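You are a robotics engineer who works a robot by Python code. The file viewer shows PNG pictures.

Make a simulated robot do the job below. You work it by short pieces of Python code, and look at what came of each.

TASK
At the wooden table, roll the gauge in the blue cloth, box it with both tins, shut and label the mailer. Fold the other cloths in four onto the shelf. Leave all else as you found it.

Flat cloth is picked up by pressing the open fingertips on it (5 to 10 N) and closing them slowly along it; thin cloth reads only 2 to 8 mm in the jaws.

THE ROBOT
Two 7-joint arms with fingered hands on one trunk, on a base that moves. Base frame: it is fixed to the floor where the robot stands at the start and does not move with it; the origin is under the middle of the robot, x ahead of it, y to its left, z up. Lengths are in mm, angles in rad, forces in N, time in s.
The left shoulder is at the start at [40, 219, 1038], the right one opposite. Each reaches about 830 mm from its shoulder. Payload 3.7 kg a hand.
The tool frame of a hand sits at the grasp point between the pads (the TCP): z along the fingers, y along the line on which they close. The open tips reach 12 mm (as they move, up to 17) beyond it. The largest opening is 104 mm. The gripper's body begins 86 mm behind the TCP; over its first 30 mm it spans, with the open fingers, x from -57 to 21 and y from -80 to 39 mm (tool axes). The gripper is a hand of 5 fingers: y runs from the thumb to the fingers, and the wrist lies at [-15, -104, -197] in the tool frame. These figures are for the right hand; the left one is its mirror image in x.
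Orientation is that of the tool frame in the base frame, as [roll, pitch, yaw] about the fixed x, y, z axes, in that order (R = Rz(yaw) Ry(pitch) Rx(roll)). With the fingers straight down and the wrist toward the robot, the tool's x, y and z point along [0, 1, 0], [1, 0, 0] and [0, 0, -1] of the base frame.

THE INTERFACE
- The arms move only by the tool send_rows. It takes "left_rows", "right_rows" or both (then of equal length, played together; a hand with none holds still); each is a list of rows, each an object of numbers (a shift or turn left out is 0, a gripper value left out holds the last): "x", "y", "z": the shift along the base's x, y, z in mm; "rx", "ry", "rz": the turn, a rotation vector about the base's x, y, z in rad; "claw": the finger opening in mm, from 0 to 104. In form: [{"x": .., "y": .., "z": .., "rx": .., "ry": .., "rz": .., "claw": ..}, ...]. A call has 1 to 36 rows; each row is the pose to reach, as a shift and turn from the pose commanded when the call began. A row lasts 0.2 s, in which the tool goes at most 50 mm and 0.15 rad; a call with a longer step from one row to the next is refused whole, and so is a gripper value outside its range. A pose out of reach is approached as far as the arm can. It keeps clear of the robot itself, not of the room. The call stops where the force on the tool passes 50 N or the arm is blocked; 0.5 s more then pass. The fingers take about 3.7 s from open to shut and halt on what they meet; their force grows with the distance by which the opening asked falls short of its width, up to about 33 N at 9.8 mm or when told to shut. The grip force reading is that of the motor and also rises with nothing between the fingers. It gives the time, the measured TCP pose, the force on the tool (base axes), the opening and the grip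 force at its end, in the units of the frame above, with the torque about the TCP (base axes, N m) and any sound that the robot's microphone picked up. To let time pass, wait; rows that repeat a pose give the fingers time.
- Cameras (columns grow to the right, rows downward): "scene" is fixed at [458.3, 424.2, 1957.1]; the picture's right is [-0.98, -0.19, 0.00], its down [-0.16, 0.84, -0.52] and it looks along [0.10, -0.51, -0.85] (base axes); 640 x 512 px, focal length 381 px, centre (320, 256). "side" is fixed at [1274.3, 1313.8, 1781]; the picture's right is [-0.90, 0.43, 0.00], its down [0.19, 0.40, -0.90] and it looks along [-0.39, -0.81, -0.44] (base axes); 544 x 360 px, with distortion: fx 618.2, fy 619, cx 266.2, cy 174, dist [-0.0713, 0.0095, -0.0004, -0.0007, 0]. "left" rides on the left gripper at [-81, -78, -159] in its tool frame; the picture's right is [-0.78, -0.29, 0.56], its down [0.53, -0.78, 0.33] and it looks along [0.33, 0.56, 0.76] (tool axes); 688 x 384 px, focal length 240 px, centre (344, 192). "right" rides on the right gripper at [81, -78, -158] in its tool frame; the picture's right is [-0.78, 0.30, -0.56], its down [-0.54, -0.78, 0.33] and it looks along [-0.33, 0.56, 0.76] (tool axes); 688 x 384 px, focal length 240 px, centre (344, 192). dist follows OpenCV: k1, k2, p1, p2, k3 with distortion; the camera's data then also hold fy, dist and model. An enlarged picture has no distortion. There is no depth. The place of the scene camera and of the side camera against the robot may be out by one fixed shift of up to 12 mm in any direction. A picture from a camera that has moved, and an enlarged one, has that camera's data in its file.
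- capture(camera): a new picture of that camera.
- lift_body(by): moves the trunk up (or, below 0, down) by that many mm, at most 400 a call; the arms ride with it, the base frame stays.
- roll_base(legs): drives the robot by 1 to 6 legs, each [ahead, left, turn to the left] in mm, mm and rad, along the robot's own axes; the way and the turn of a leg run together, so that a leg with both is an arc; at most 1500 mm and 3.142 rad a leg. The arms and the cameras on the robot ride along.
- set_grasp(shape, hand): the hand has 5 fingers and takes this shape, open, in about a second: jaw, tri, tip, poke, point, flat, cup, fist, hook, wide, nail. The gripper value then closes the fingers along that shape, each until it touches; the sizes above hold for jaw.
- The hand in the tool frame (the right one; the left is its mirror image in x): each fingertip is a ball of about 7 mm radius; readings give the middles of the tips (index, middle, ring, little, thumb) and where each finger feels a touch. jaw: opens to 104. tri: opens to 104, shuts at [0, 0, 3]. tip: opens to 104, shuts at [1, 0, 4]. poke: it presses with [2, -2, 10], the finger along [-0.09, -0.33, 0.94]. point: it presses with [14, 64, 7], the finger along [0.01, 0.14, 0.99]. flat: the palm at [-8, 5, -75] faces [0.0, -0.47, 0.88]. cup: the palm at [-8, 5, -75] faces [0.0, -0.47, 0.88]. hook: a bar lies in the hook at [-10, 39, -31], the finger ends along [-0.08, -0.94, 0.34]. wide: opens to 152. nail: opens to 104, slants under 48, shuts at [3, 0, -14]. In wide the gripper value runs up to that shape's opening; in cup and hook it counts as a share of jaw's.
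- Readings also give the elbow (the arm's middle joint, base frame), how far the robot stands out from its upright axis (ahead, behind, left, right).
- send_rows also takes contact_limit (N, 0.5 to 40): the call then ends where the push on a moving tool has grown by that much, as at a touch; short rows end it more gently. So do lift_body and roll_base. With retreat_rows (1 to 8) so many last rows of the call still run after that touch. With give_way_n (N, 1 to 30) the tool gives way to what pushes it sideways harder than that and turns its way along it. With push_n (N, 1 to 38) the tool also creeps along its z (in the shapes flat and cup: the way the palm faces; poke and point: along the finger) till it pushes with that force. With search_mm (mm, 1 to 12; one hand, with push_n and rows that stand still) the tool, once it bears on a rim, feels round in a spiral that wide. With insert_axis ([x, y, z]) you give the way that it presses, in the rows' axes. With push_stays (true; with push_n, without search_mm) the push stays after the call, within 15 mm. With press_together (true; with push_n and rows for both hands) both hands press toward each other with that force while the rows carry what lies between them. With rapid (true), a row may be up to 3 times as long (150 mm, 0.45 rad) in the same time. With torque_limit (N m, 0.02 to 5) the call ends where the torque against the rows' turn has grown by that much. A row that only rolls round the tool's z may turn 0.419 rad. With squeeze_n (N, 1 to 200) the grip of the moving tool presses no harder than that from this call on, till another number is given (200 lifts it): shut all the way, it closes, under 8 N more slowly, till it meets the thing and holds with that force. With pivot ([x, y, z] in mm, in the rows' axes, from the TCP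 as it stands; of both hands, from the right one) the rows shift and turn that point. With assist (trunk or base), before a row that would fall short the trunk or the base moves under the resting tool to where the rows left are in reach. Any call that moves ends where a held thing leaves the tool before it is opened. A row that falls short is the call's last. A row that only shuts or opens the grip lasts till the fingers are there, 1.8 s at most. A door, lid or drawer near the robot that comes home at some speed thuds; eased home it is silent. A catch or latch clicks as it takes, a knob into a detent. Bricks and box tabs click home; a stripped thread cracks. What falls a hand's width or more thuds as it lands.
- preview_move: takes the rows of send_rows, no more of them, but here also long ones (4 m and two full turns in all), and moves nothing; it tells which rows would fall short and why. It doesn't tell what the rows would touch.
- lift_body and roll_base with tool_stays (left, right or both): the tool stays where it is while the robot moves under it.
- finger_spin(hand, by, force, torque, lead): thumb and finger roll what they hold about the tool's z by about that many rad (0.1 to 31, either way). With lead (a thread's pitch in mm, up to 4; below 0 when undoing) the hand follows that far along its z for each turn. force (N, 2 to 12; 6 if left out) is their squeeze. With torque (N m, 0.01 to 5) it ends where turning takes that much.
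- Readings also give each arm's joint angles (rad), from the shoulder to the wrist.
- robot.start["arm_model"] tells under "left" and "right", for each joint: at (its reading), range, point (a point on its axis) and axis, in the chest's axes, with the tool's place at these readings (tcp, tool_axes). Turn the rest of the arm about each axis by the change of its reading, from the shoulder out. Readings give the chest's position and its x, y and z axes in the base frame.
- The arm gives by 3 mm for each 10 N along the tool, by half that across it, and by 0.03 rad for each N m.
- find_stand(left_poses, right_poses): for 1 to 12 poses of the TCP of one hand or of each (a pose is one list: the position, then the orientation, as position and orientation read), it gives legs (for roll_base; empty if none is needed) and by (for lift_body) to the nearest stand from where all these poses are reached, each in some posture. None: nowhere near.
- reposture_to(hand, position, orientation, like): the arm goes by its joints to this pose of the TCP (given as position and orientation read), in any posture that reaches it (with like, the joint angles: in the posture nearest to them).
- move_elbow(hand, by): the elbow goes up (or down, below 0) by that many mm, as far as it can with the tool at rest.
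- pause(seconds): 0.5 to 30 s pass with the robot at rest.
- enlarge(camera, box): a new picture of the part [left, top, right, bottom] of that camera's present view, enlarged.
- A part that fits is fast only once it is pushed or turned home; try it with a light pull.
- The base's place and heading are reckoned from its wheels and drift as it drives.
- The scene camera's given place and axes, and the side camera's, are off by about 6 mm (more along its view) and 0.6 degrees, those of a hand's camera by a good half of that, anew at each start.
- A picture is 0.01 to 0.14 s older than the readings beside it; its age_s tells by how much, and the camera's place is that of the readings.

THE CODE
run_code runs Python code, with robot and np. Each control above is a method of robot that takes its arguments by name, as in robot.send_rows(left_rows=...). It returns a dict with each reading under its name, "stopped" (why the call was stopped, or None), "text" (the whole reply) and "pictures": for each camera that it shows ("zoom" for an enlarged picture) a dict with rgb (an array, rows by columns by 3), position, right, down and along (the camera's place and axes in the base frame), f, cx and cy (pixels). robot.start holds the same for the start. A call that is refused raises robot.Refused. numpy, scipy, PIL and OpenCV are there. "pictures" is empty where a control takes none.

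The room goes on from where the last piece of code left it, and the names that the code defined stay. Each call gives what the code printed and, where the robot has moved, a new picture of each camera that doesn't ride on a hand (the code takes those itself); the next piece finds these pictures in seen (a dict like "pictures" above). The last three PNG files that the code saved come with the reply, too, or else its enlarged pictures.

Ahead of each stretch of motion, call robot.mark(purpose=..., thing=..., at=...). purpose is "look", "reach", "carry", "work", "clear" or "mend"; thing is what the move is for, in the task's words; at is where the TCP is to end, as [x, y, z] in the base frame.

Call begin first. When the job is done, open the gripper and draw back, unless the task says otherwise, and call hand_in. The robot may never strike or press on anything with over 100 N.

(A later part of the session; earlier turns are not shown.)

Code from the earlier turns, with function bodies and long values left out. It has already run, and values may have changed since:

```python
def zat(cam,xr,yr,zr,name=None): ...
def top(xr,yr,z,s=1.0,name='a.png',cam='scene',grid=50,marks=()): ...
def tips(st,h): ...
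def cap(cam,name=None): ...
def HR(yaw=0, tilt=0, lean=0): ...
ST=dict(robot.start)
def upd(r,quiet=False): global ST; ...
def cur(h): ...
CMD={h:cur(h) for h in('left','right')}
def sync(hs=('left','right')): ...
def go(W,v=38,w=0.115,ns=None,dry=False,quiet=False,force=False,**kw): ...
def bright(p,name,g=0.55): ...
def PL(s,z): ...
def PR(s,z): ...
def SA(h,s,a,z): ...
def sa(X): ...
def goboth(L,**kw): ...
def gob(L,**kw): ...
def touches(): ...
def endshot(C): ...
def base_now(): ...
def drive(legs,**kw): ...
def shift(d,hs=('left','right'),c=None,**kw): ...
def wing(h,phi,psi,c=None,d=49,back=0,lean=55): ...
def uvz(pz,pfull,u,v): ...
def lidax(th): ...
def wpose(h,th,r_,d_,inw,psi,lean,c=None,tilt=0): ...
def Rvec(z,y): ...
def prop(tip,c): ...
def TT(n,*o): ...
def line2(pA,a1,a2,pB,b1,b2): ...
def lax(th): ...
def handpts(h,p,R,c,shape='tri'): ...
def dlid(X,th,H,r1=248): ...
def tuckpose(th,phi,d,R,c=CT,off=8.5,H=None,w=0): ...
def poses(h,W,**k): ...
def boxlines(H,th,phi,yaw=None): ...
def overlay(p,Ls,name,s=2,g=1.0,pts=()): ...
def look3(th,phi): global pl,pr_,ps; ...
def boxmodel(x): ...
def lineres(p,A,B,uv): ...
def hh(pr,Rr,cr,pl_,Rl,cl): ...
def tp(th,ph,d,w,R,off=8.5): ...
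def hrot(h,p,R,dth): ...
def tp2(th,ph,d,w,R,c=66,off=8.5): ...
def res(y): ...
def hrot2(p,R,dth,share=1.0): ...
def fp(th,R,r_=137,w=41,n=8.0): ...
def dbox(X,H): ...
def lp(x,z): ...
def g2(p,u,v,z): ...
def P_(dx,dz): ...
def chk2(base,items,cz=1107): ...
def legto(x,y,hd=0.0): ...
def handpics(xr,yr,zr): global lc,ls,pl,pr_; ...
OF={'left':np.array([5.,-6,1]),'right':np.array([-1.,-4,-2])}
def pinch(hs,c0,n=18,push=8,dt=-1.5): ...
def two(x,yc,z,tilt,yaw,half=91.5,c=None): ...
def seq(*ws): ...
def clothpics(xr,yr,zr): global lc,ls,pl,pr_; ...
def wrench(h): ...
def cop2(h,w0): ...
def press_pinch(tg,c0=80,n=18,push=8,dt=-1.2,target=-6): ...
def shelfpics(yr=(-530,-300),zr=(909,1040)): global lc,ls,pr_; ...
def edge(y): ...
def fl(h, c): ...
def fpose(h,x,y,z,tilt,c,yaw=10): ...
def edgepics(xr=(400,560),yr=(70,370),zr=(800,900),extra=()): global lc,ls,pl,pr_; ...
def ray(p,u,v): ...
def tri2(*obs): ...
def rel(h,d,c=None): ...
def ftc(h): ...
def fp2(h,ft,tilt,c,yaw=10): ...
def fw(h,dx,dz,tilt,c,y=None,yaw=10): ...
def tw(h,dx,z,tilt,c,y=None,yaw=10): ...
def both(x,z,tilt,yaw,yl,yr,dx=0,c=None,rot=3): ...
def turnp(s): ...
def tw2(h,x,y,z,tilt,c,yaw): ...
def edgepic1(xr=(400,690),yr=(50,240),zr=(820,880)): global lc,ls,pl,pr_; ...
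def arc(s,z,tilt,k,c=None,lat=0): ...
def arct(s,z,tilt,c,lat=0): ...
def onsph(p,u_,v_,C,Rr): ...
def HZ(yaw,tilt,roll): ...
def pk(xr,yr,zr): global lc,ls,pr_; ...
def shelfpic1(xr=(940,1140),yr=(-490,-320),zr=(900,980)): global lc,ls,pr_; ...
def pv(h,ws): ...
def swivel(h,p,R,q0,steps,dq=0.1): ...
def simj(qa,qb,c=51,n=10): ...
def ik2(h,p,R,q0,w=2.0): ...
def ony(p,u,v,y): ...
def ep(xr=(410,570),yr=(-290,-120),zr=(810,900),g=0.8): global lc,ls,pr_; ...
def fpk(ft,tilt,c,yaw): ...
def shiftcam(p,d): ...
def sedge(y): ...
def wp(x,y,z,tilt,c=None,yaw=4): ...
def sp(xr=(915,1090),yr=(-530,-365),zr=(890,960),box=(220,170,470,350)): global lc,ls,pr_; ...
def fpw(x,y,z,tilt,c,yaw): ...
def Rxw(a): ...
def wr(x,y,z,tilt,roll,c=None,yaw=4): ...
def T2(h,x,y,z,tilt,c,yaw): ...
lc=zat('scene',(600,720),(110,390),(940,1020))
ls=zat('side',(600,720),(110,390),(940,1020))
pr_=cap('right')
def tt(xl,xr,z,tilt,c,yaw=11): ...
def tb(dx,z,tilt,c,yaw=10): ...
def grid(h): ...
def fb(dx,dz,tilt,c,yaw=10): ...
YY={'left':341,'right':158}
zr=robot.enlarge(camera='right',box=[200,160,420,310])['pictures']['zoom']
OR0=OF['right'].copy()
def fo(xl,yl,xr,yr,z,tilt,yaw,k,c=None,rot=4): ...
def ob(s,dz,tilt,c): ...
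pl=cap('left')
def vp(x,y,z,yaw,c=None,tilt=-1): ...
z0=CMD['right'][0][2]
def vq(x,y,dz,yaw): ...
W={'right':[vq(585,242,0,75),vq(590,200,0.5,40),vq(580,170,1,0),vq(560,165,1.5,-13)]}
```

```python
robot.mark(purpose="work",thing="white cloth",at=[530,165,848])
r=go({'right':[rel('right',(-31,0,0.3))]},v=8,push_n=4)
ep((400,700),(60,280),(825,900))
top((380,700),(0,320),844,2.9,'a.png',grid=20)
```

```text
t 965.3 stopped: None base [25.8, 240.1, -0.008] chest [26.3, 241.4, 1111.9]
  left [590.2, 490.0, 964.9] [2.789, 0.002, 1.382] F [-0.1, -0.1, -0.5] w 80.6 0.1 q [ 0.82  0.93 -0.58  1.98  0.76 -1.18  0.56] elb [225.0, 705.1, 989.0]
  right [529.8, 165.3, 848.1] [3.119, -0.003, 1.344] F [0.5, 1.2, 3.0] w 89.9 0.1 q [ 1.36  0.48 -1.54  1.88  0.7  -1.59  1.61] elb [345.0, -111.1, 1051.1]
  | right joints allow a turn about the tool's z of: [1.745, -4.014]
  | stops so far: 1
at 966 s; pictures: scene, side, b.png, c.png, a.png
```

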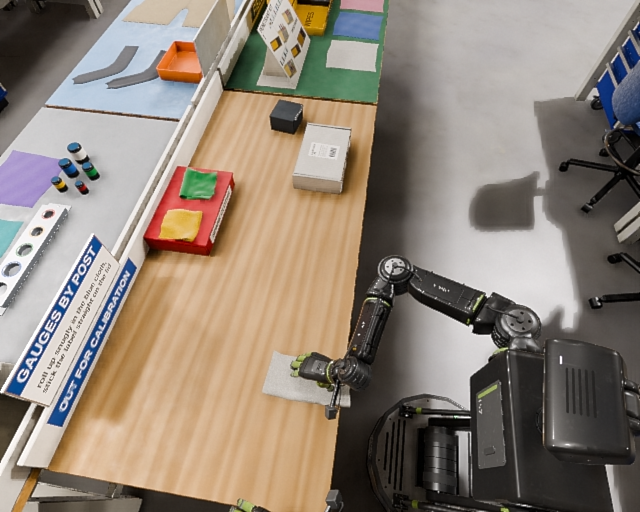

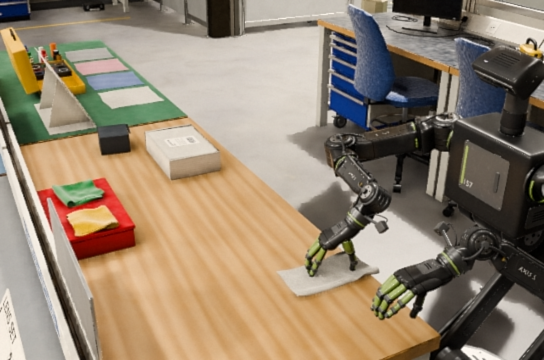

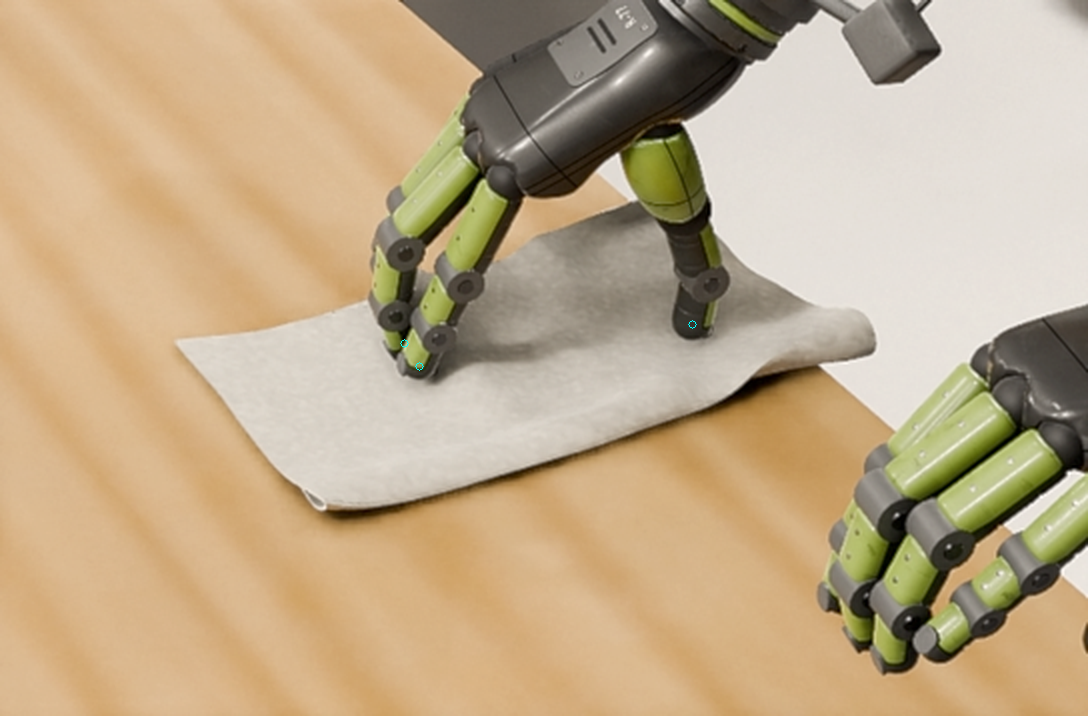

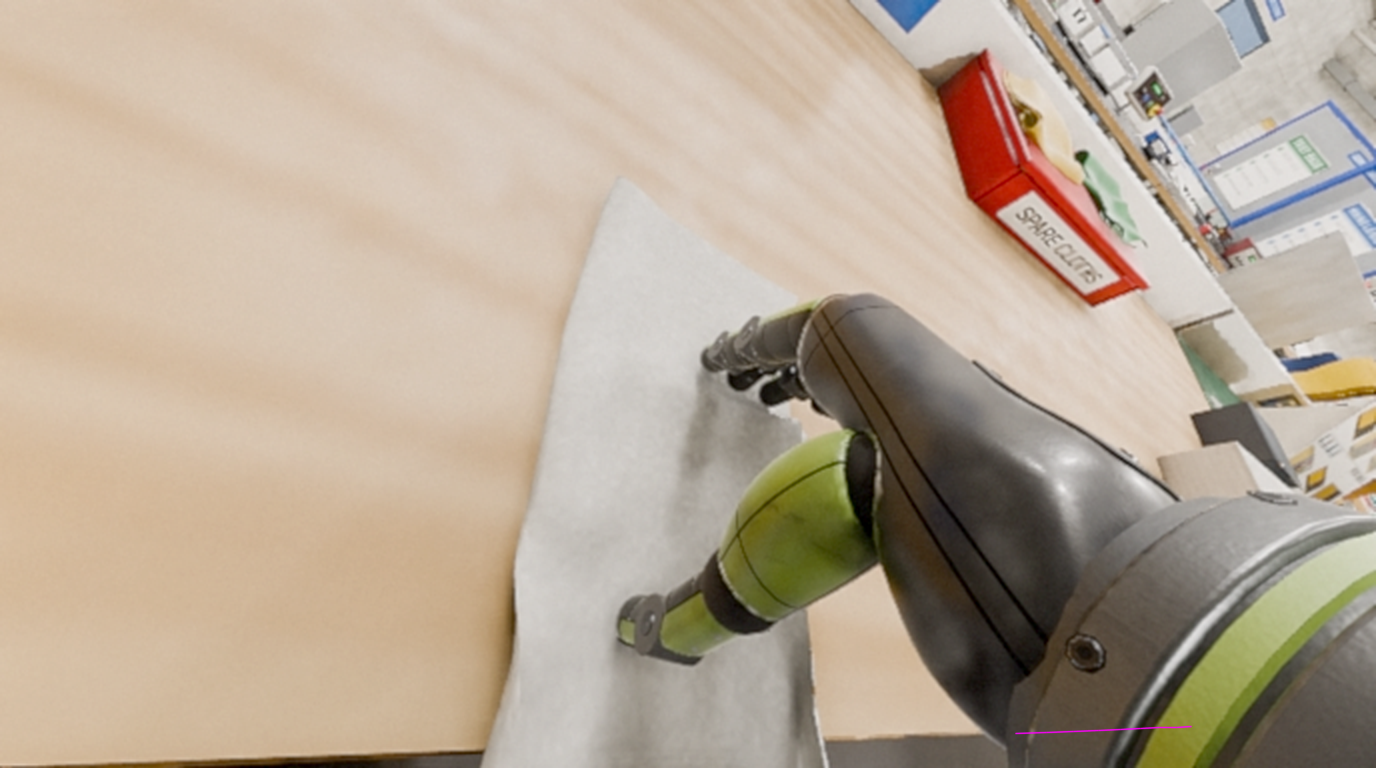

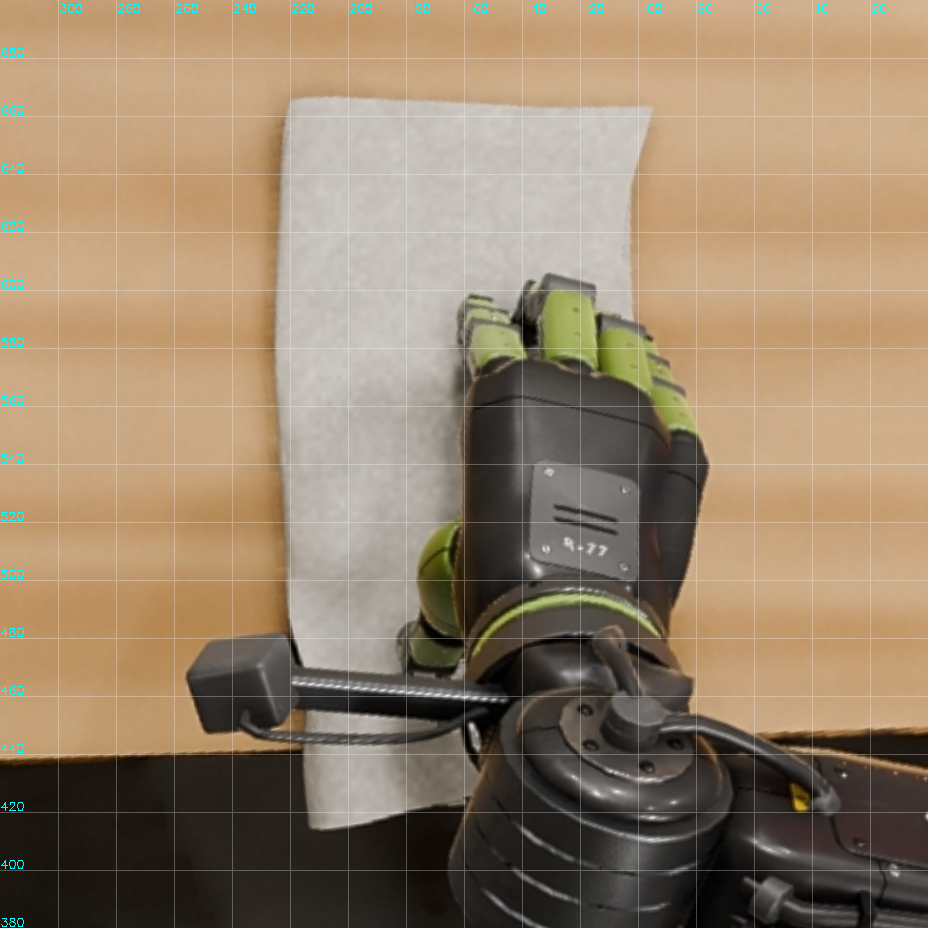

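```python
OF['right']=OR0.copy();YY['right']=151
CMD['right']=(cur('right')[0]-[0,0,0.8],cur('right')[1])
W={'right':[rel('right',(0,0,16),100),tw('right',-5,888,-22,86,None,0),tw('right',-50,860,-42,72,None,6),tw('right',-48,818,-52,66,None,6),tw('right',-26,806,-54,66,None,6)]}
go(W,v=[10,26,26,22,14],ns=[2,3,3,2,2],dry=True)
robot.mark(purpose="reach",thing="white cloth",at=[float(v) for v in W['right'][-1][0]])
r=go(W,v=[10,26,26,22,14],ns=[2,3,3,2,2]);sync(['right'])
def ep2():
    global lc,ls,pr_,zr
    P=tips(ST,'right')[[0,1,4]]-OF['right']
    top((380,700),(0,320),843,2.9,'a.png',grid=20)
    lc=zat('scene',(400,560),(70,240),(800,900));ls=zat('side',(400,600),(70,240),(810,890))
    overlay(ls,[],'b.png',pts=P,g=0.9)
    pr_=cap('right');zr=robot.enlarge(camera='right',box=[170,120,450,320])['pictures']['zoom']
    overlay(zr,grid('right')[:1],'c.png',g=0.55)
ep2()
```

```text
rows 15 every row is in reach
t 972.5 stopped: None base [25.8, 240.1, -0.008] chest [25.7, 241.0, 1111.9]
  left [590.2, 489.5, 965.0] [2.789, 0.002, 1.382] F [0.0, -0.1, -0.6] w 80.6 0.0 q [ 0.82  0.93 -0.58  1.97  0.76 -1.17  0.56] elb [225.0, 705.1, 989.0]
  right [432.1, 158.2, 835.7] [2.206, -0.001, 1.707] F [-0.4, 0.8, 0.0] w 67.5 0.0 q [ 0.93  0.67 -1.98  2.25 -0.92 -1.66  1.8 ] elb [264.0, -164.9, 951.2]
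  | right joints allow a turn about the tool's z of: [2.094, -3.84]
  | stops so far: 1
at 973 s; pictures: scene, side, a.png, b.png, c.png
```

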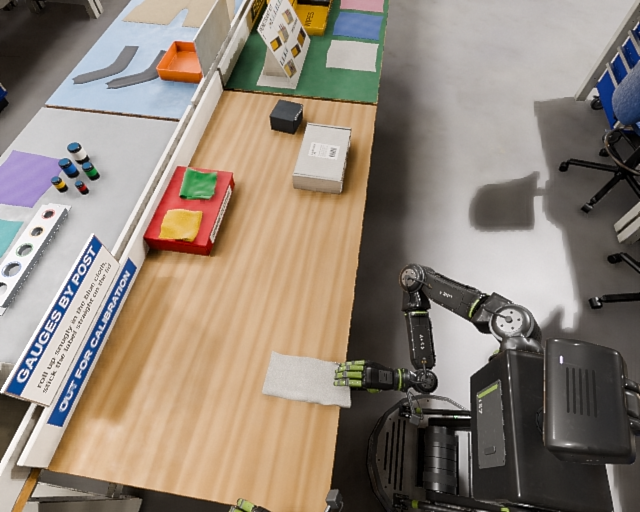

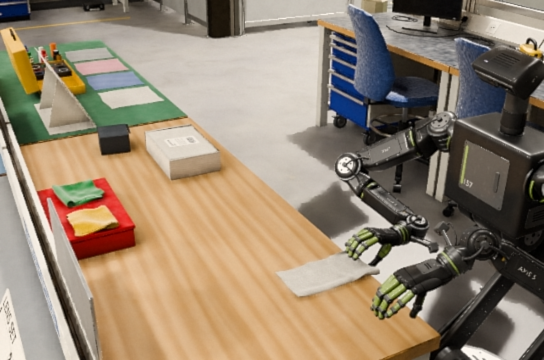

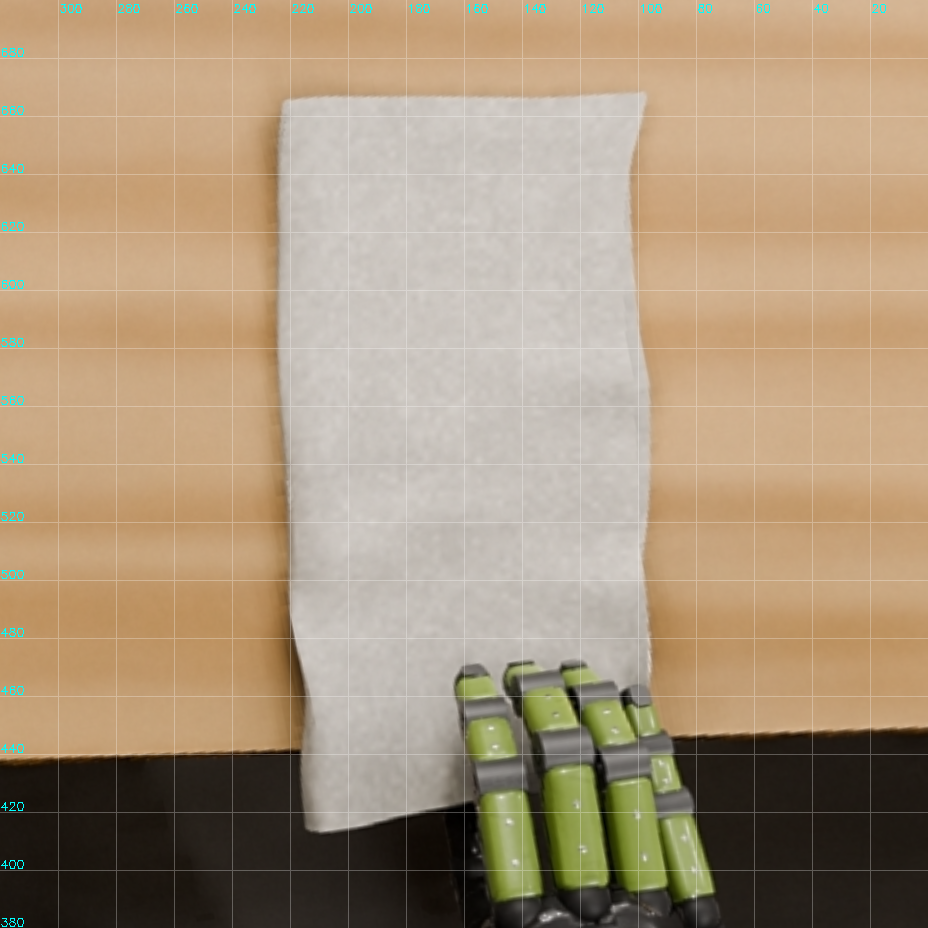

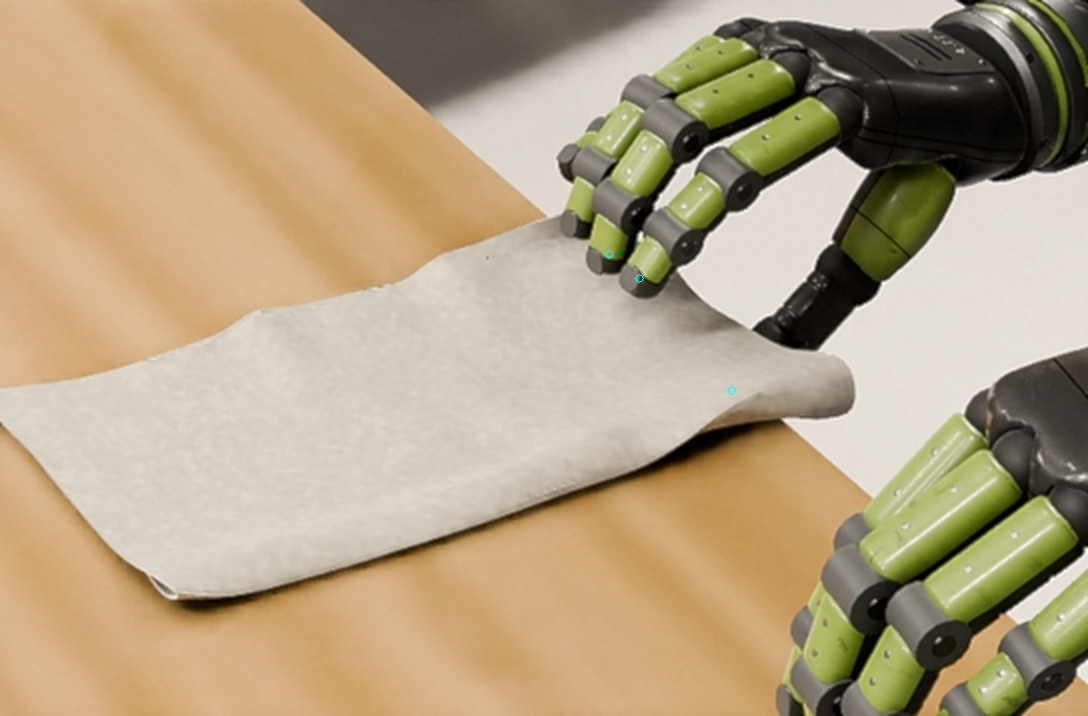

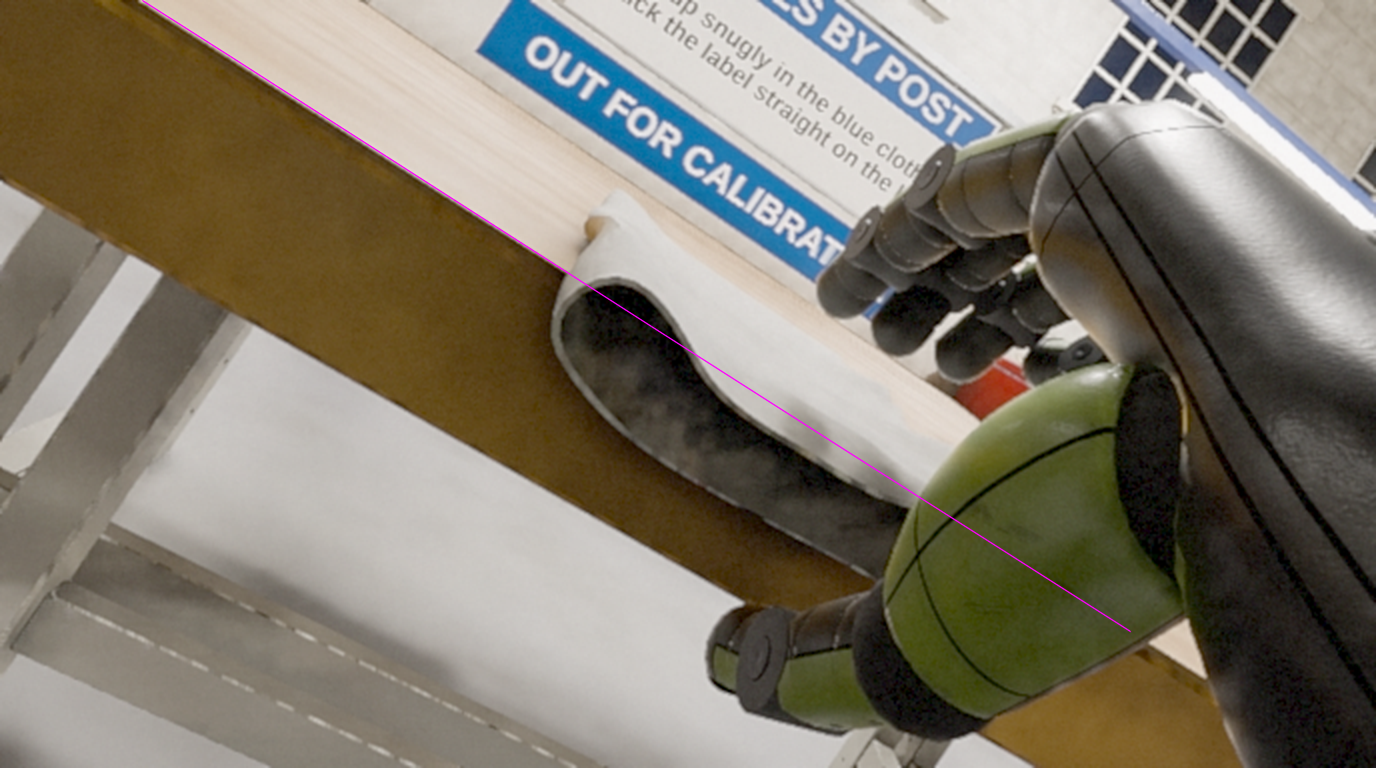

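```python
W={'right':[tw('right',-12,808,-54,62,None,6),tw('right',-12,822,-54,54,None,6),tw('right',-12.5,840,-53,40,None,6),tw('right',-7,849,-51,26,None,6),tw('right',-1,852,-50,0,None,6),tw('right',-1,852.5,-50,0,None,6)]}
robot.mark(purpose="reach",thing="white cloth",at=[float(v) for v in W['right'][-1][0]])
r=go(W,v=7,ns=[2,2,3,3,4,2],squeeze_n=15)
ep2()
```

```text
t 976.4 stopped: None base [25.8, 240.1, -0.008] chest [25.6, 240.9, 1111.8]
  left [590.2, 489.5, 965.0] [2.789, 0.002, 1.382] F [0.0, -0.1, -0.6] w 80.6 0.1 q [ 0.82  0.93 -0.58  1.97  0.76 -1.17  0.56] elb [225.0, 705.1, 989.0]
  right [439.8, 156.4, 856.5] [2.273, 0.006, 1.714] F [-0.2, 1.0, 0.0] w 0.0 15.4 q [ 0.99  0.71 -1.92  2.33 -0.77 -1.62  1.74] elb [268.8, -173.1, 968.0]
  | right joints allow a turn about the tool's z of: [1.745, -3.84]
  | stops so far: 1
at 977 s; pictures: scene, side, a.png, b.png, c.png
```

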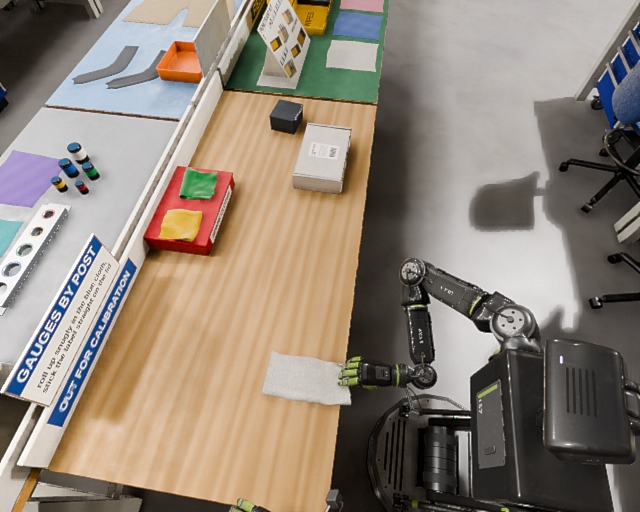

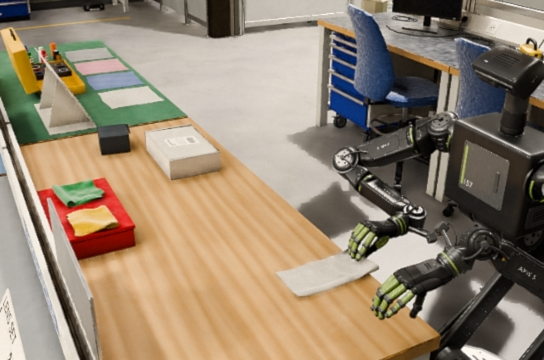

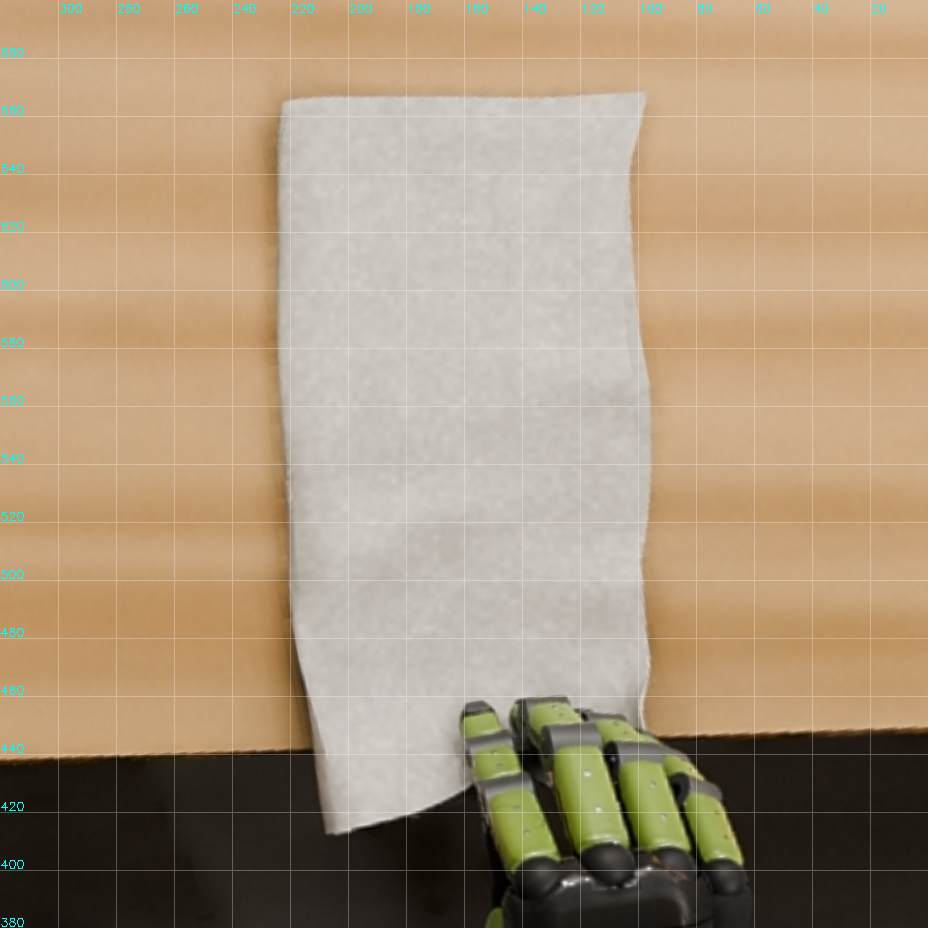

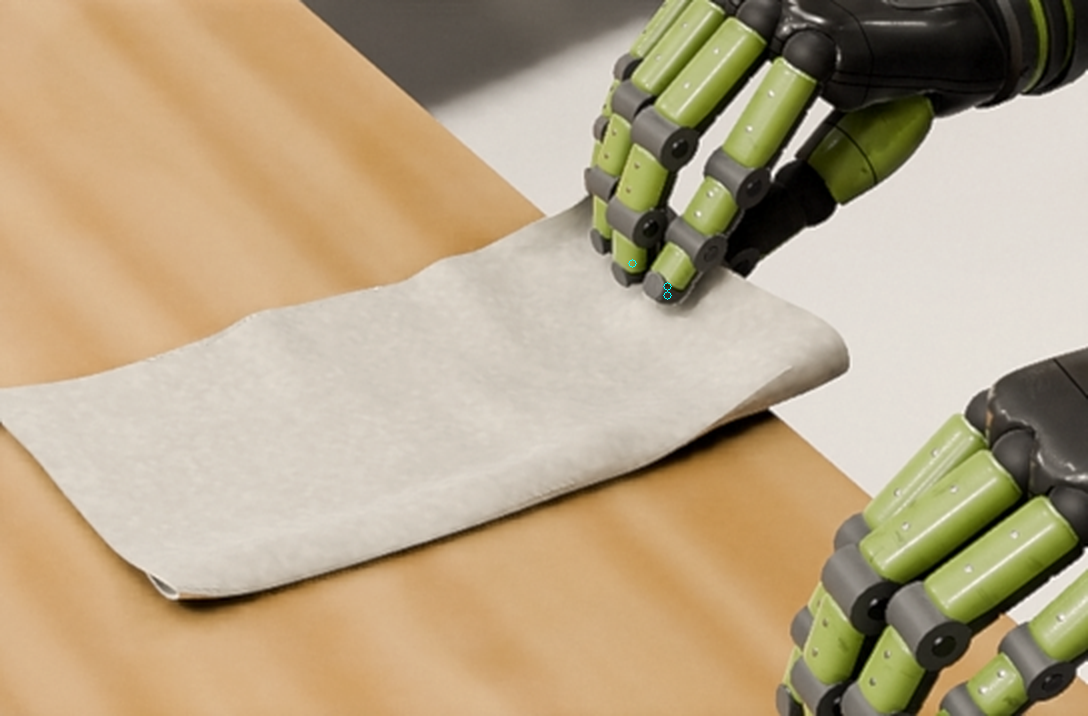

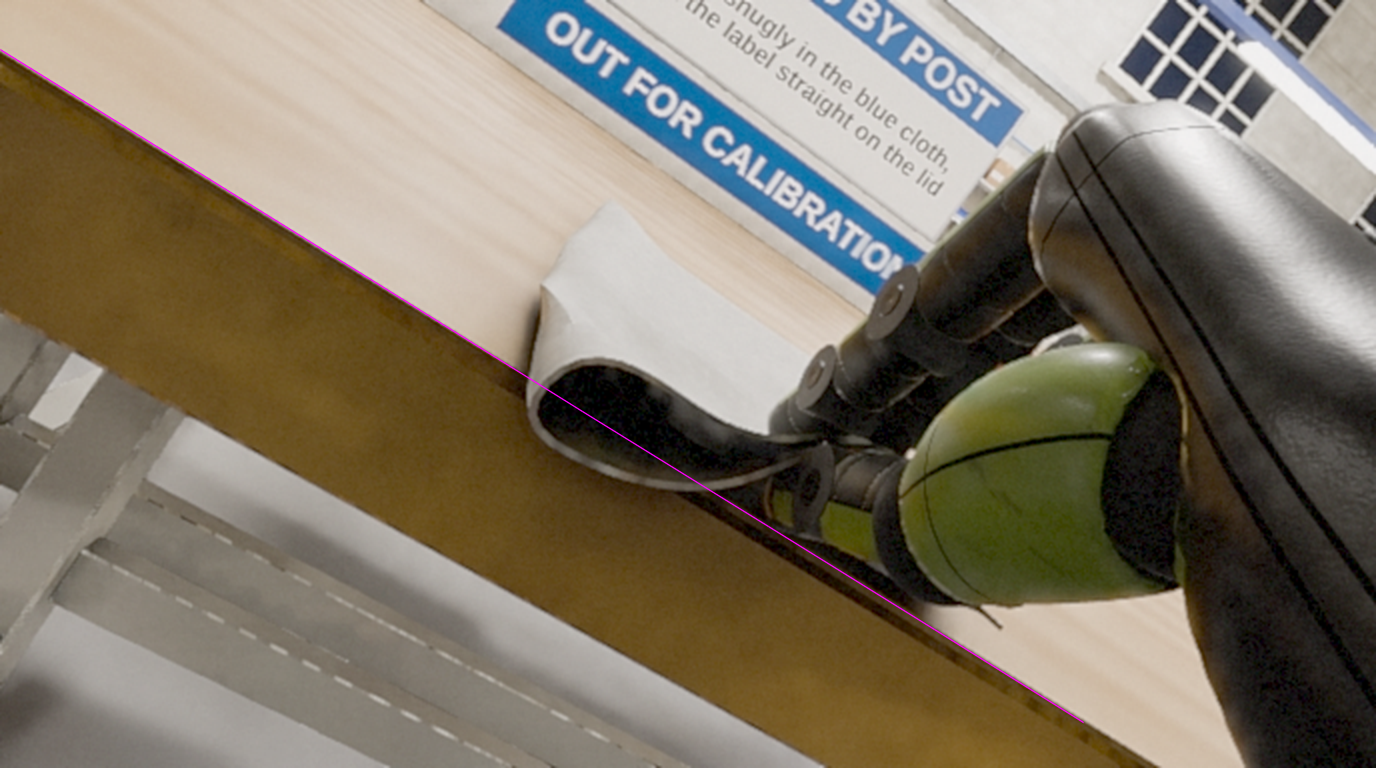

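```python
OVR=np.array([-2.0,1.0,-5.0])
def f2(x,y,z,tilt,k,yaw=6,c=None): return (np.array([x,y,z],float)+OR0*(1-k)+OVR*k,HR(yaw,tilt),c)
W={'right':[f2(468,153,903,-40,0.2,7),f2(520,155,930,-22,0.5,6),f2(578,157,917,-4,0.8,4),f2(612,159,892,8,1.0,3)]}
go(W,v=20,dry=True)
robot.mark(purpose="work",thing="white cloth",at=[630,160,866])
r=go(W,v=20)
OF['right']=OVR.copy()
def ep3(xr=(500,690)):
    global lc,ls,pr_,zr,pl
    P=tips(ST,'right')[[0,1,4]]-OF['right']
    lc=top((420,740),(0,320),845,2.9,'a.png',grid=20)
    ls=zat('side',xr,(80,240),(835,900))
    overlay(ls,[],'b.png',pts=P,g=0.9)
    pr_=cap('right');overlay(pr_,[],'c.png',g=0.8)
ep3()
```

```text
rows 13 every row is in reach
t 980.3 stopped: None base [25.8, 240.1, -0.008] chest [26.9, 241.2, 1110.9]
  left [590.2, 489.8, 964.9] [2.789, 0.002, 1.382] F [0.0, -0.1, -0.6] w 80.6 0.0 q [ 0.82  0.93 -0.58  1.98  0.76 -1.18  0.56] elb [225.1, 706.0, 988.7]
  right [610.8, 159.9, 886.6] [-3.002, -0.002, 1.628] F [-0.6, 1.1, 0.1] w 0.0 14.6 q [ 1.45  0.43 -1.44  1.44  1.04 -1.34  0.97] elb [356.9, -95.1, 1079.2]
  | right joints allow a turn about the tool's z of: [1.571, -1.571]
  | stops so far: 1
at 980 s; pictures: scene, side, a.png, b.png, c.png
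```

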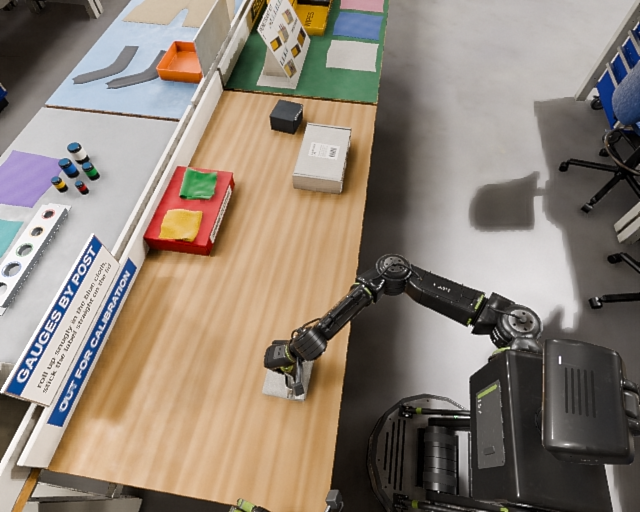

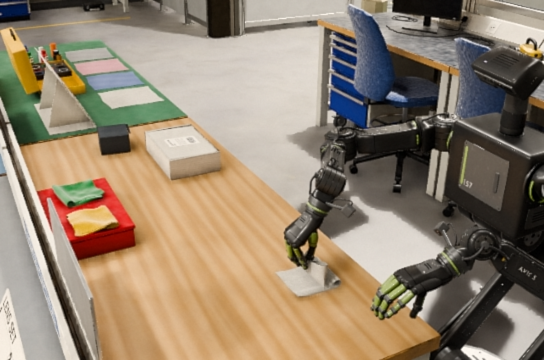

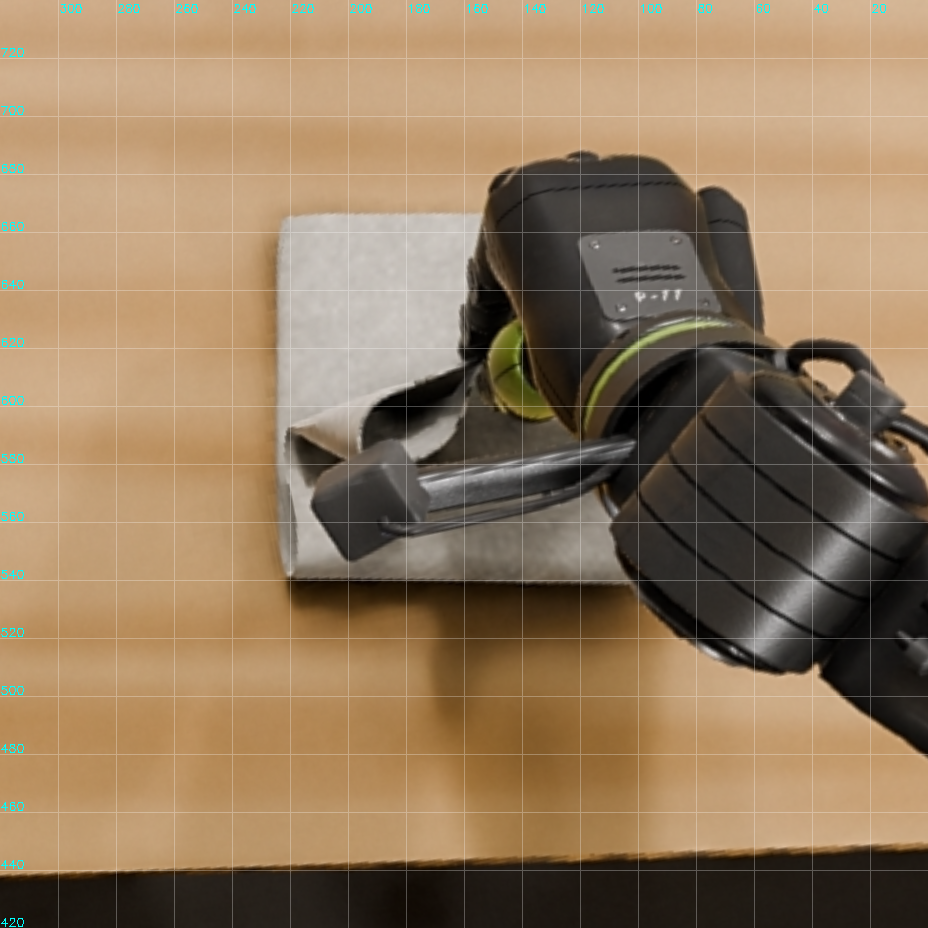

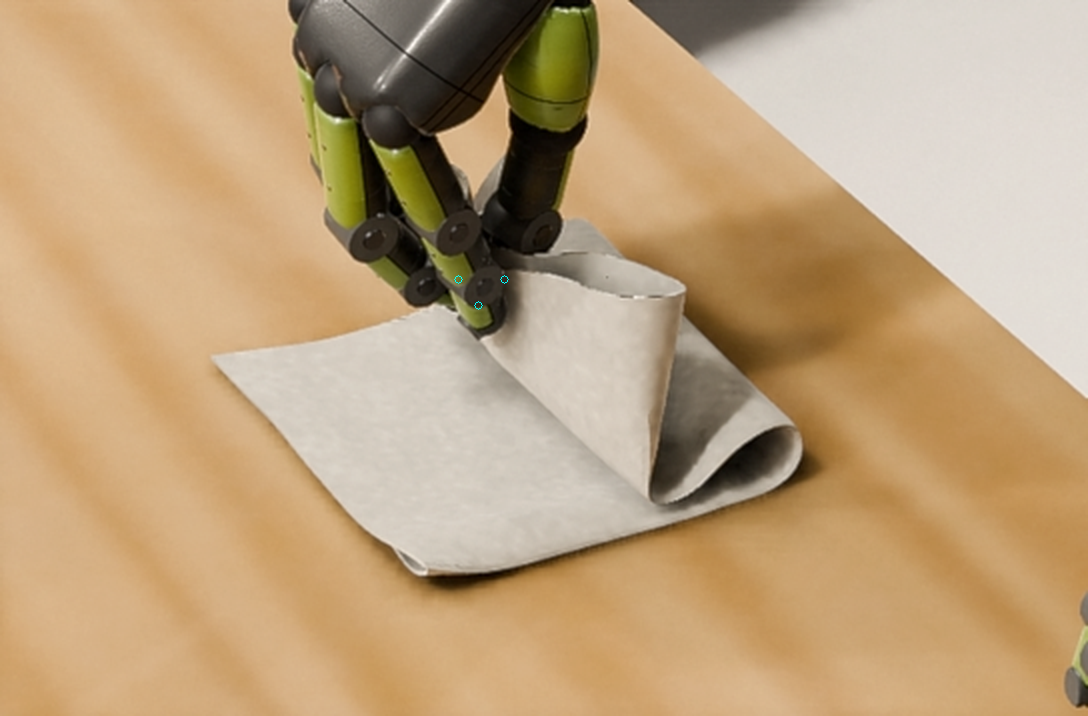

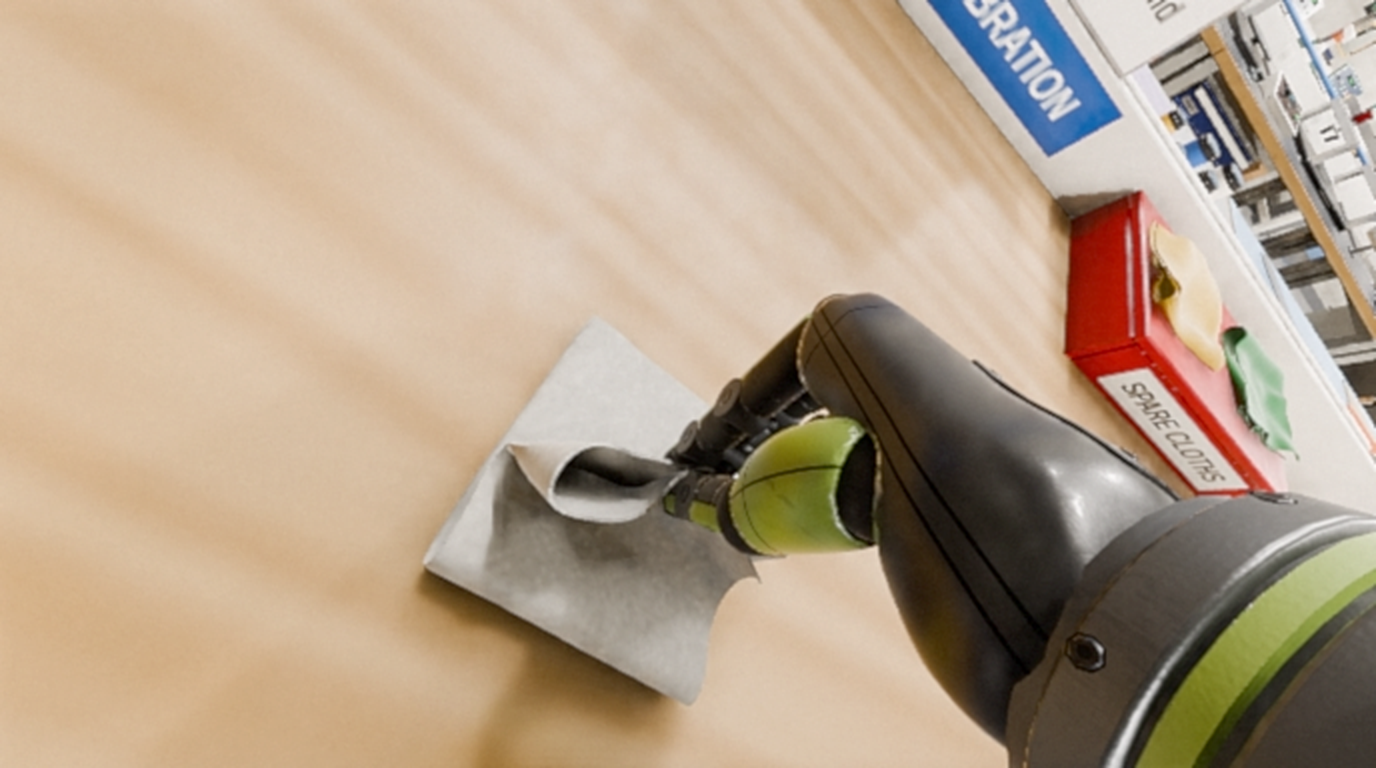

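```python
W={'right':[f2(627,160,880,14,1,3),f2(637,161,869,18,1,3)]}
go(W,v=9,dry=True)
r=go(W,v=9)
ep3()
```

```text
rows 5 every row is in reach
t 982.0 stopped: None base [25.8, 240.1, -0.008] chest [27.0, 241.3, 1110.9]
  left [590.1, 489.7, 965.1] [2.787, 0.002, 1.382] F [0.0, 0.0, -0.6] w 80.6 0.0 q [ 0.82  0.93 -0.58  1.98  0.76 -1.18  0.56] elb [225.1, 706.0, 988.7]
  right [634.9, 162.1, 863.0] [-2.827, -0.003, 1.626] F [-0.6, 1.2, 0.3] w 0.0 15.2 q [ 1.44  0.27 -1.41  1.06  1.18 -1.36  0.73] elb [370.8, -46.0, 1075.0]
  | right joints allow a turn about the tool's z of: [1.047, -1.047]
  | stops so far: 1
at 982 s; pictures: scene, side, a.png, b.png, c.png
```

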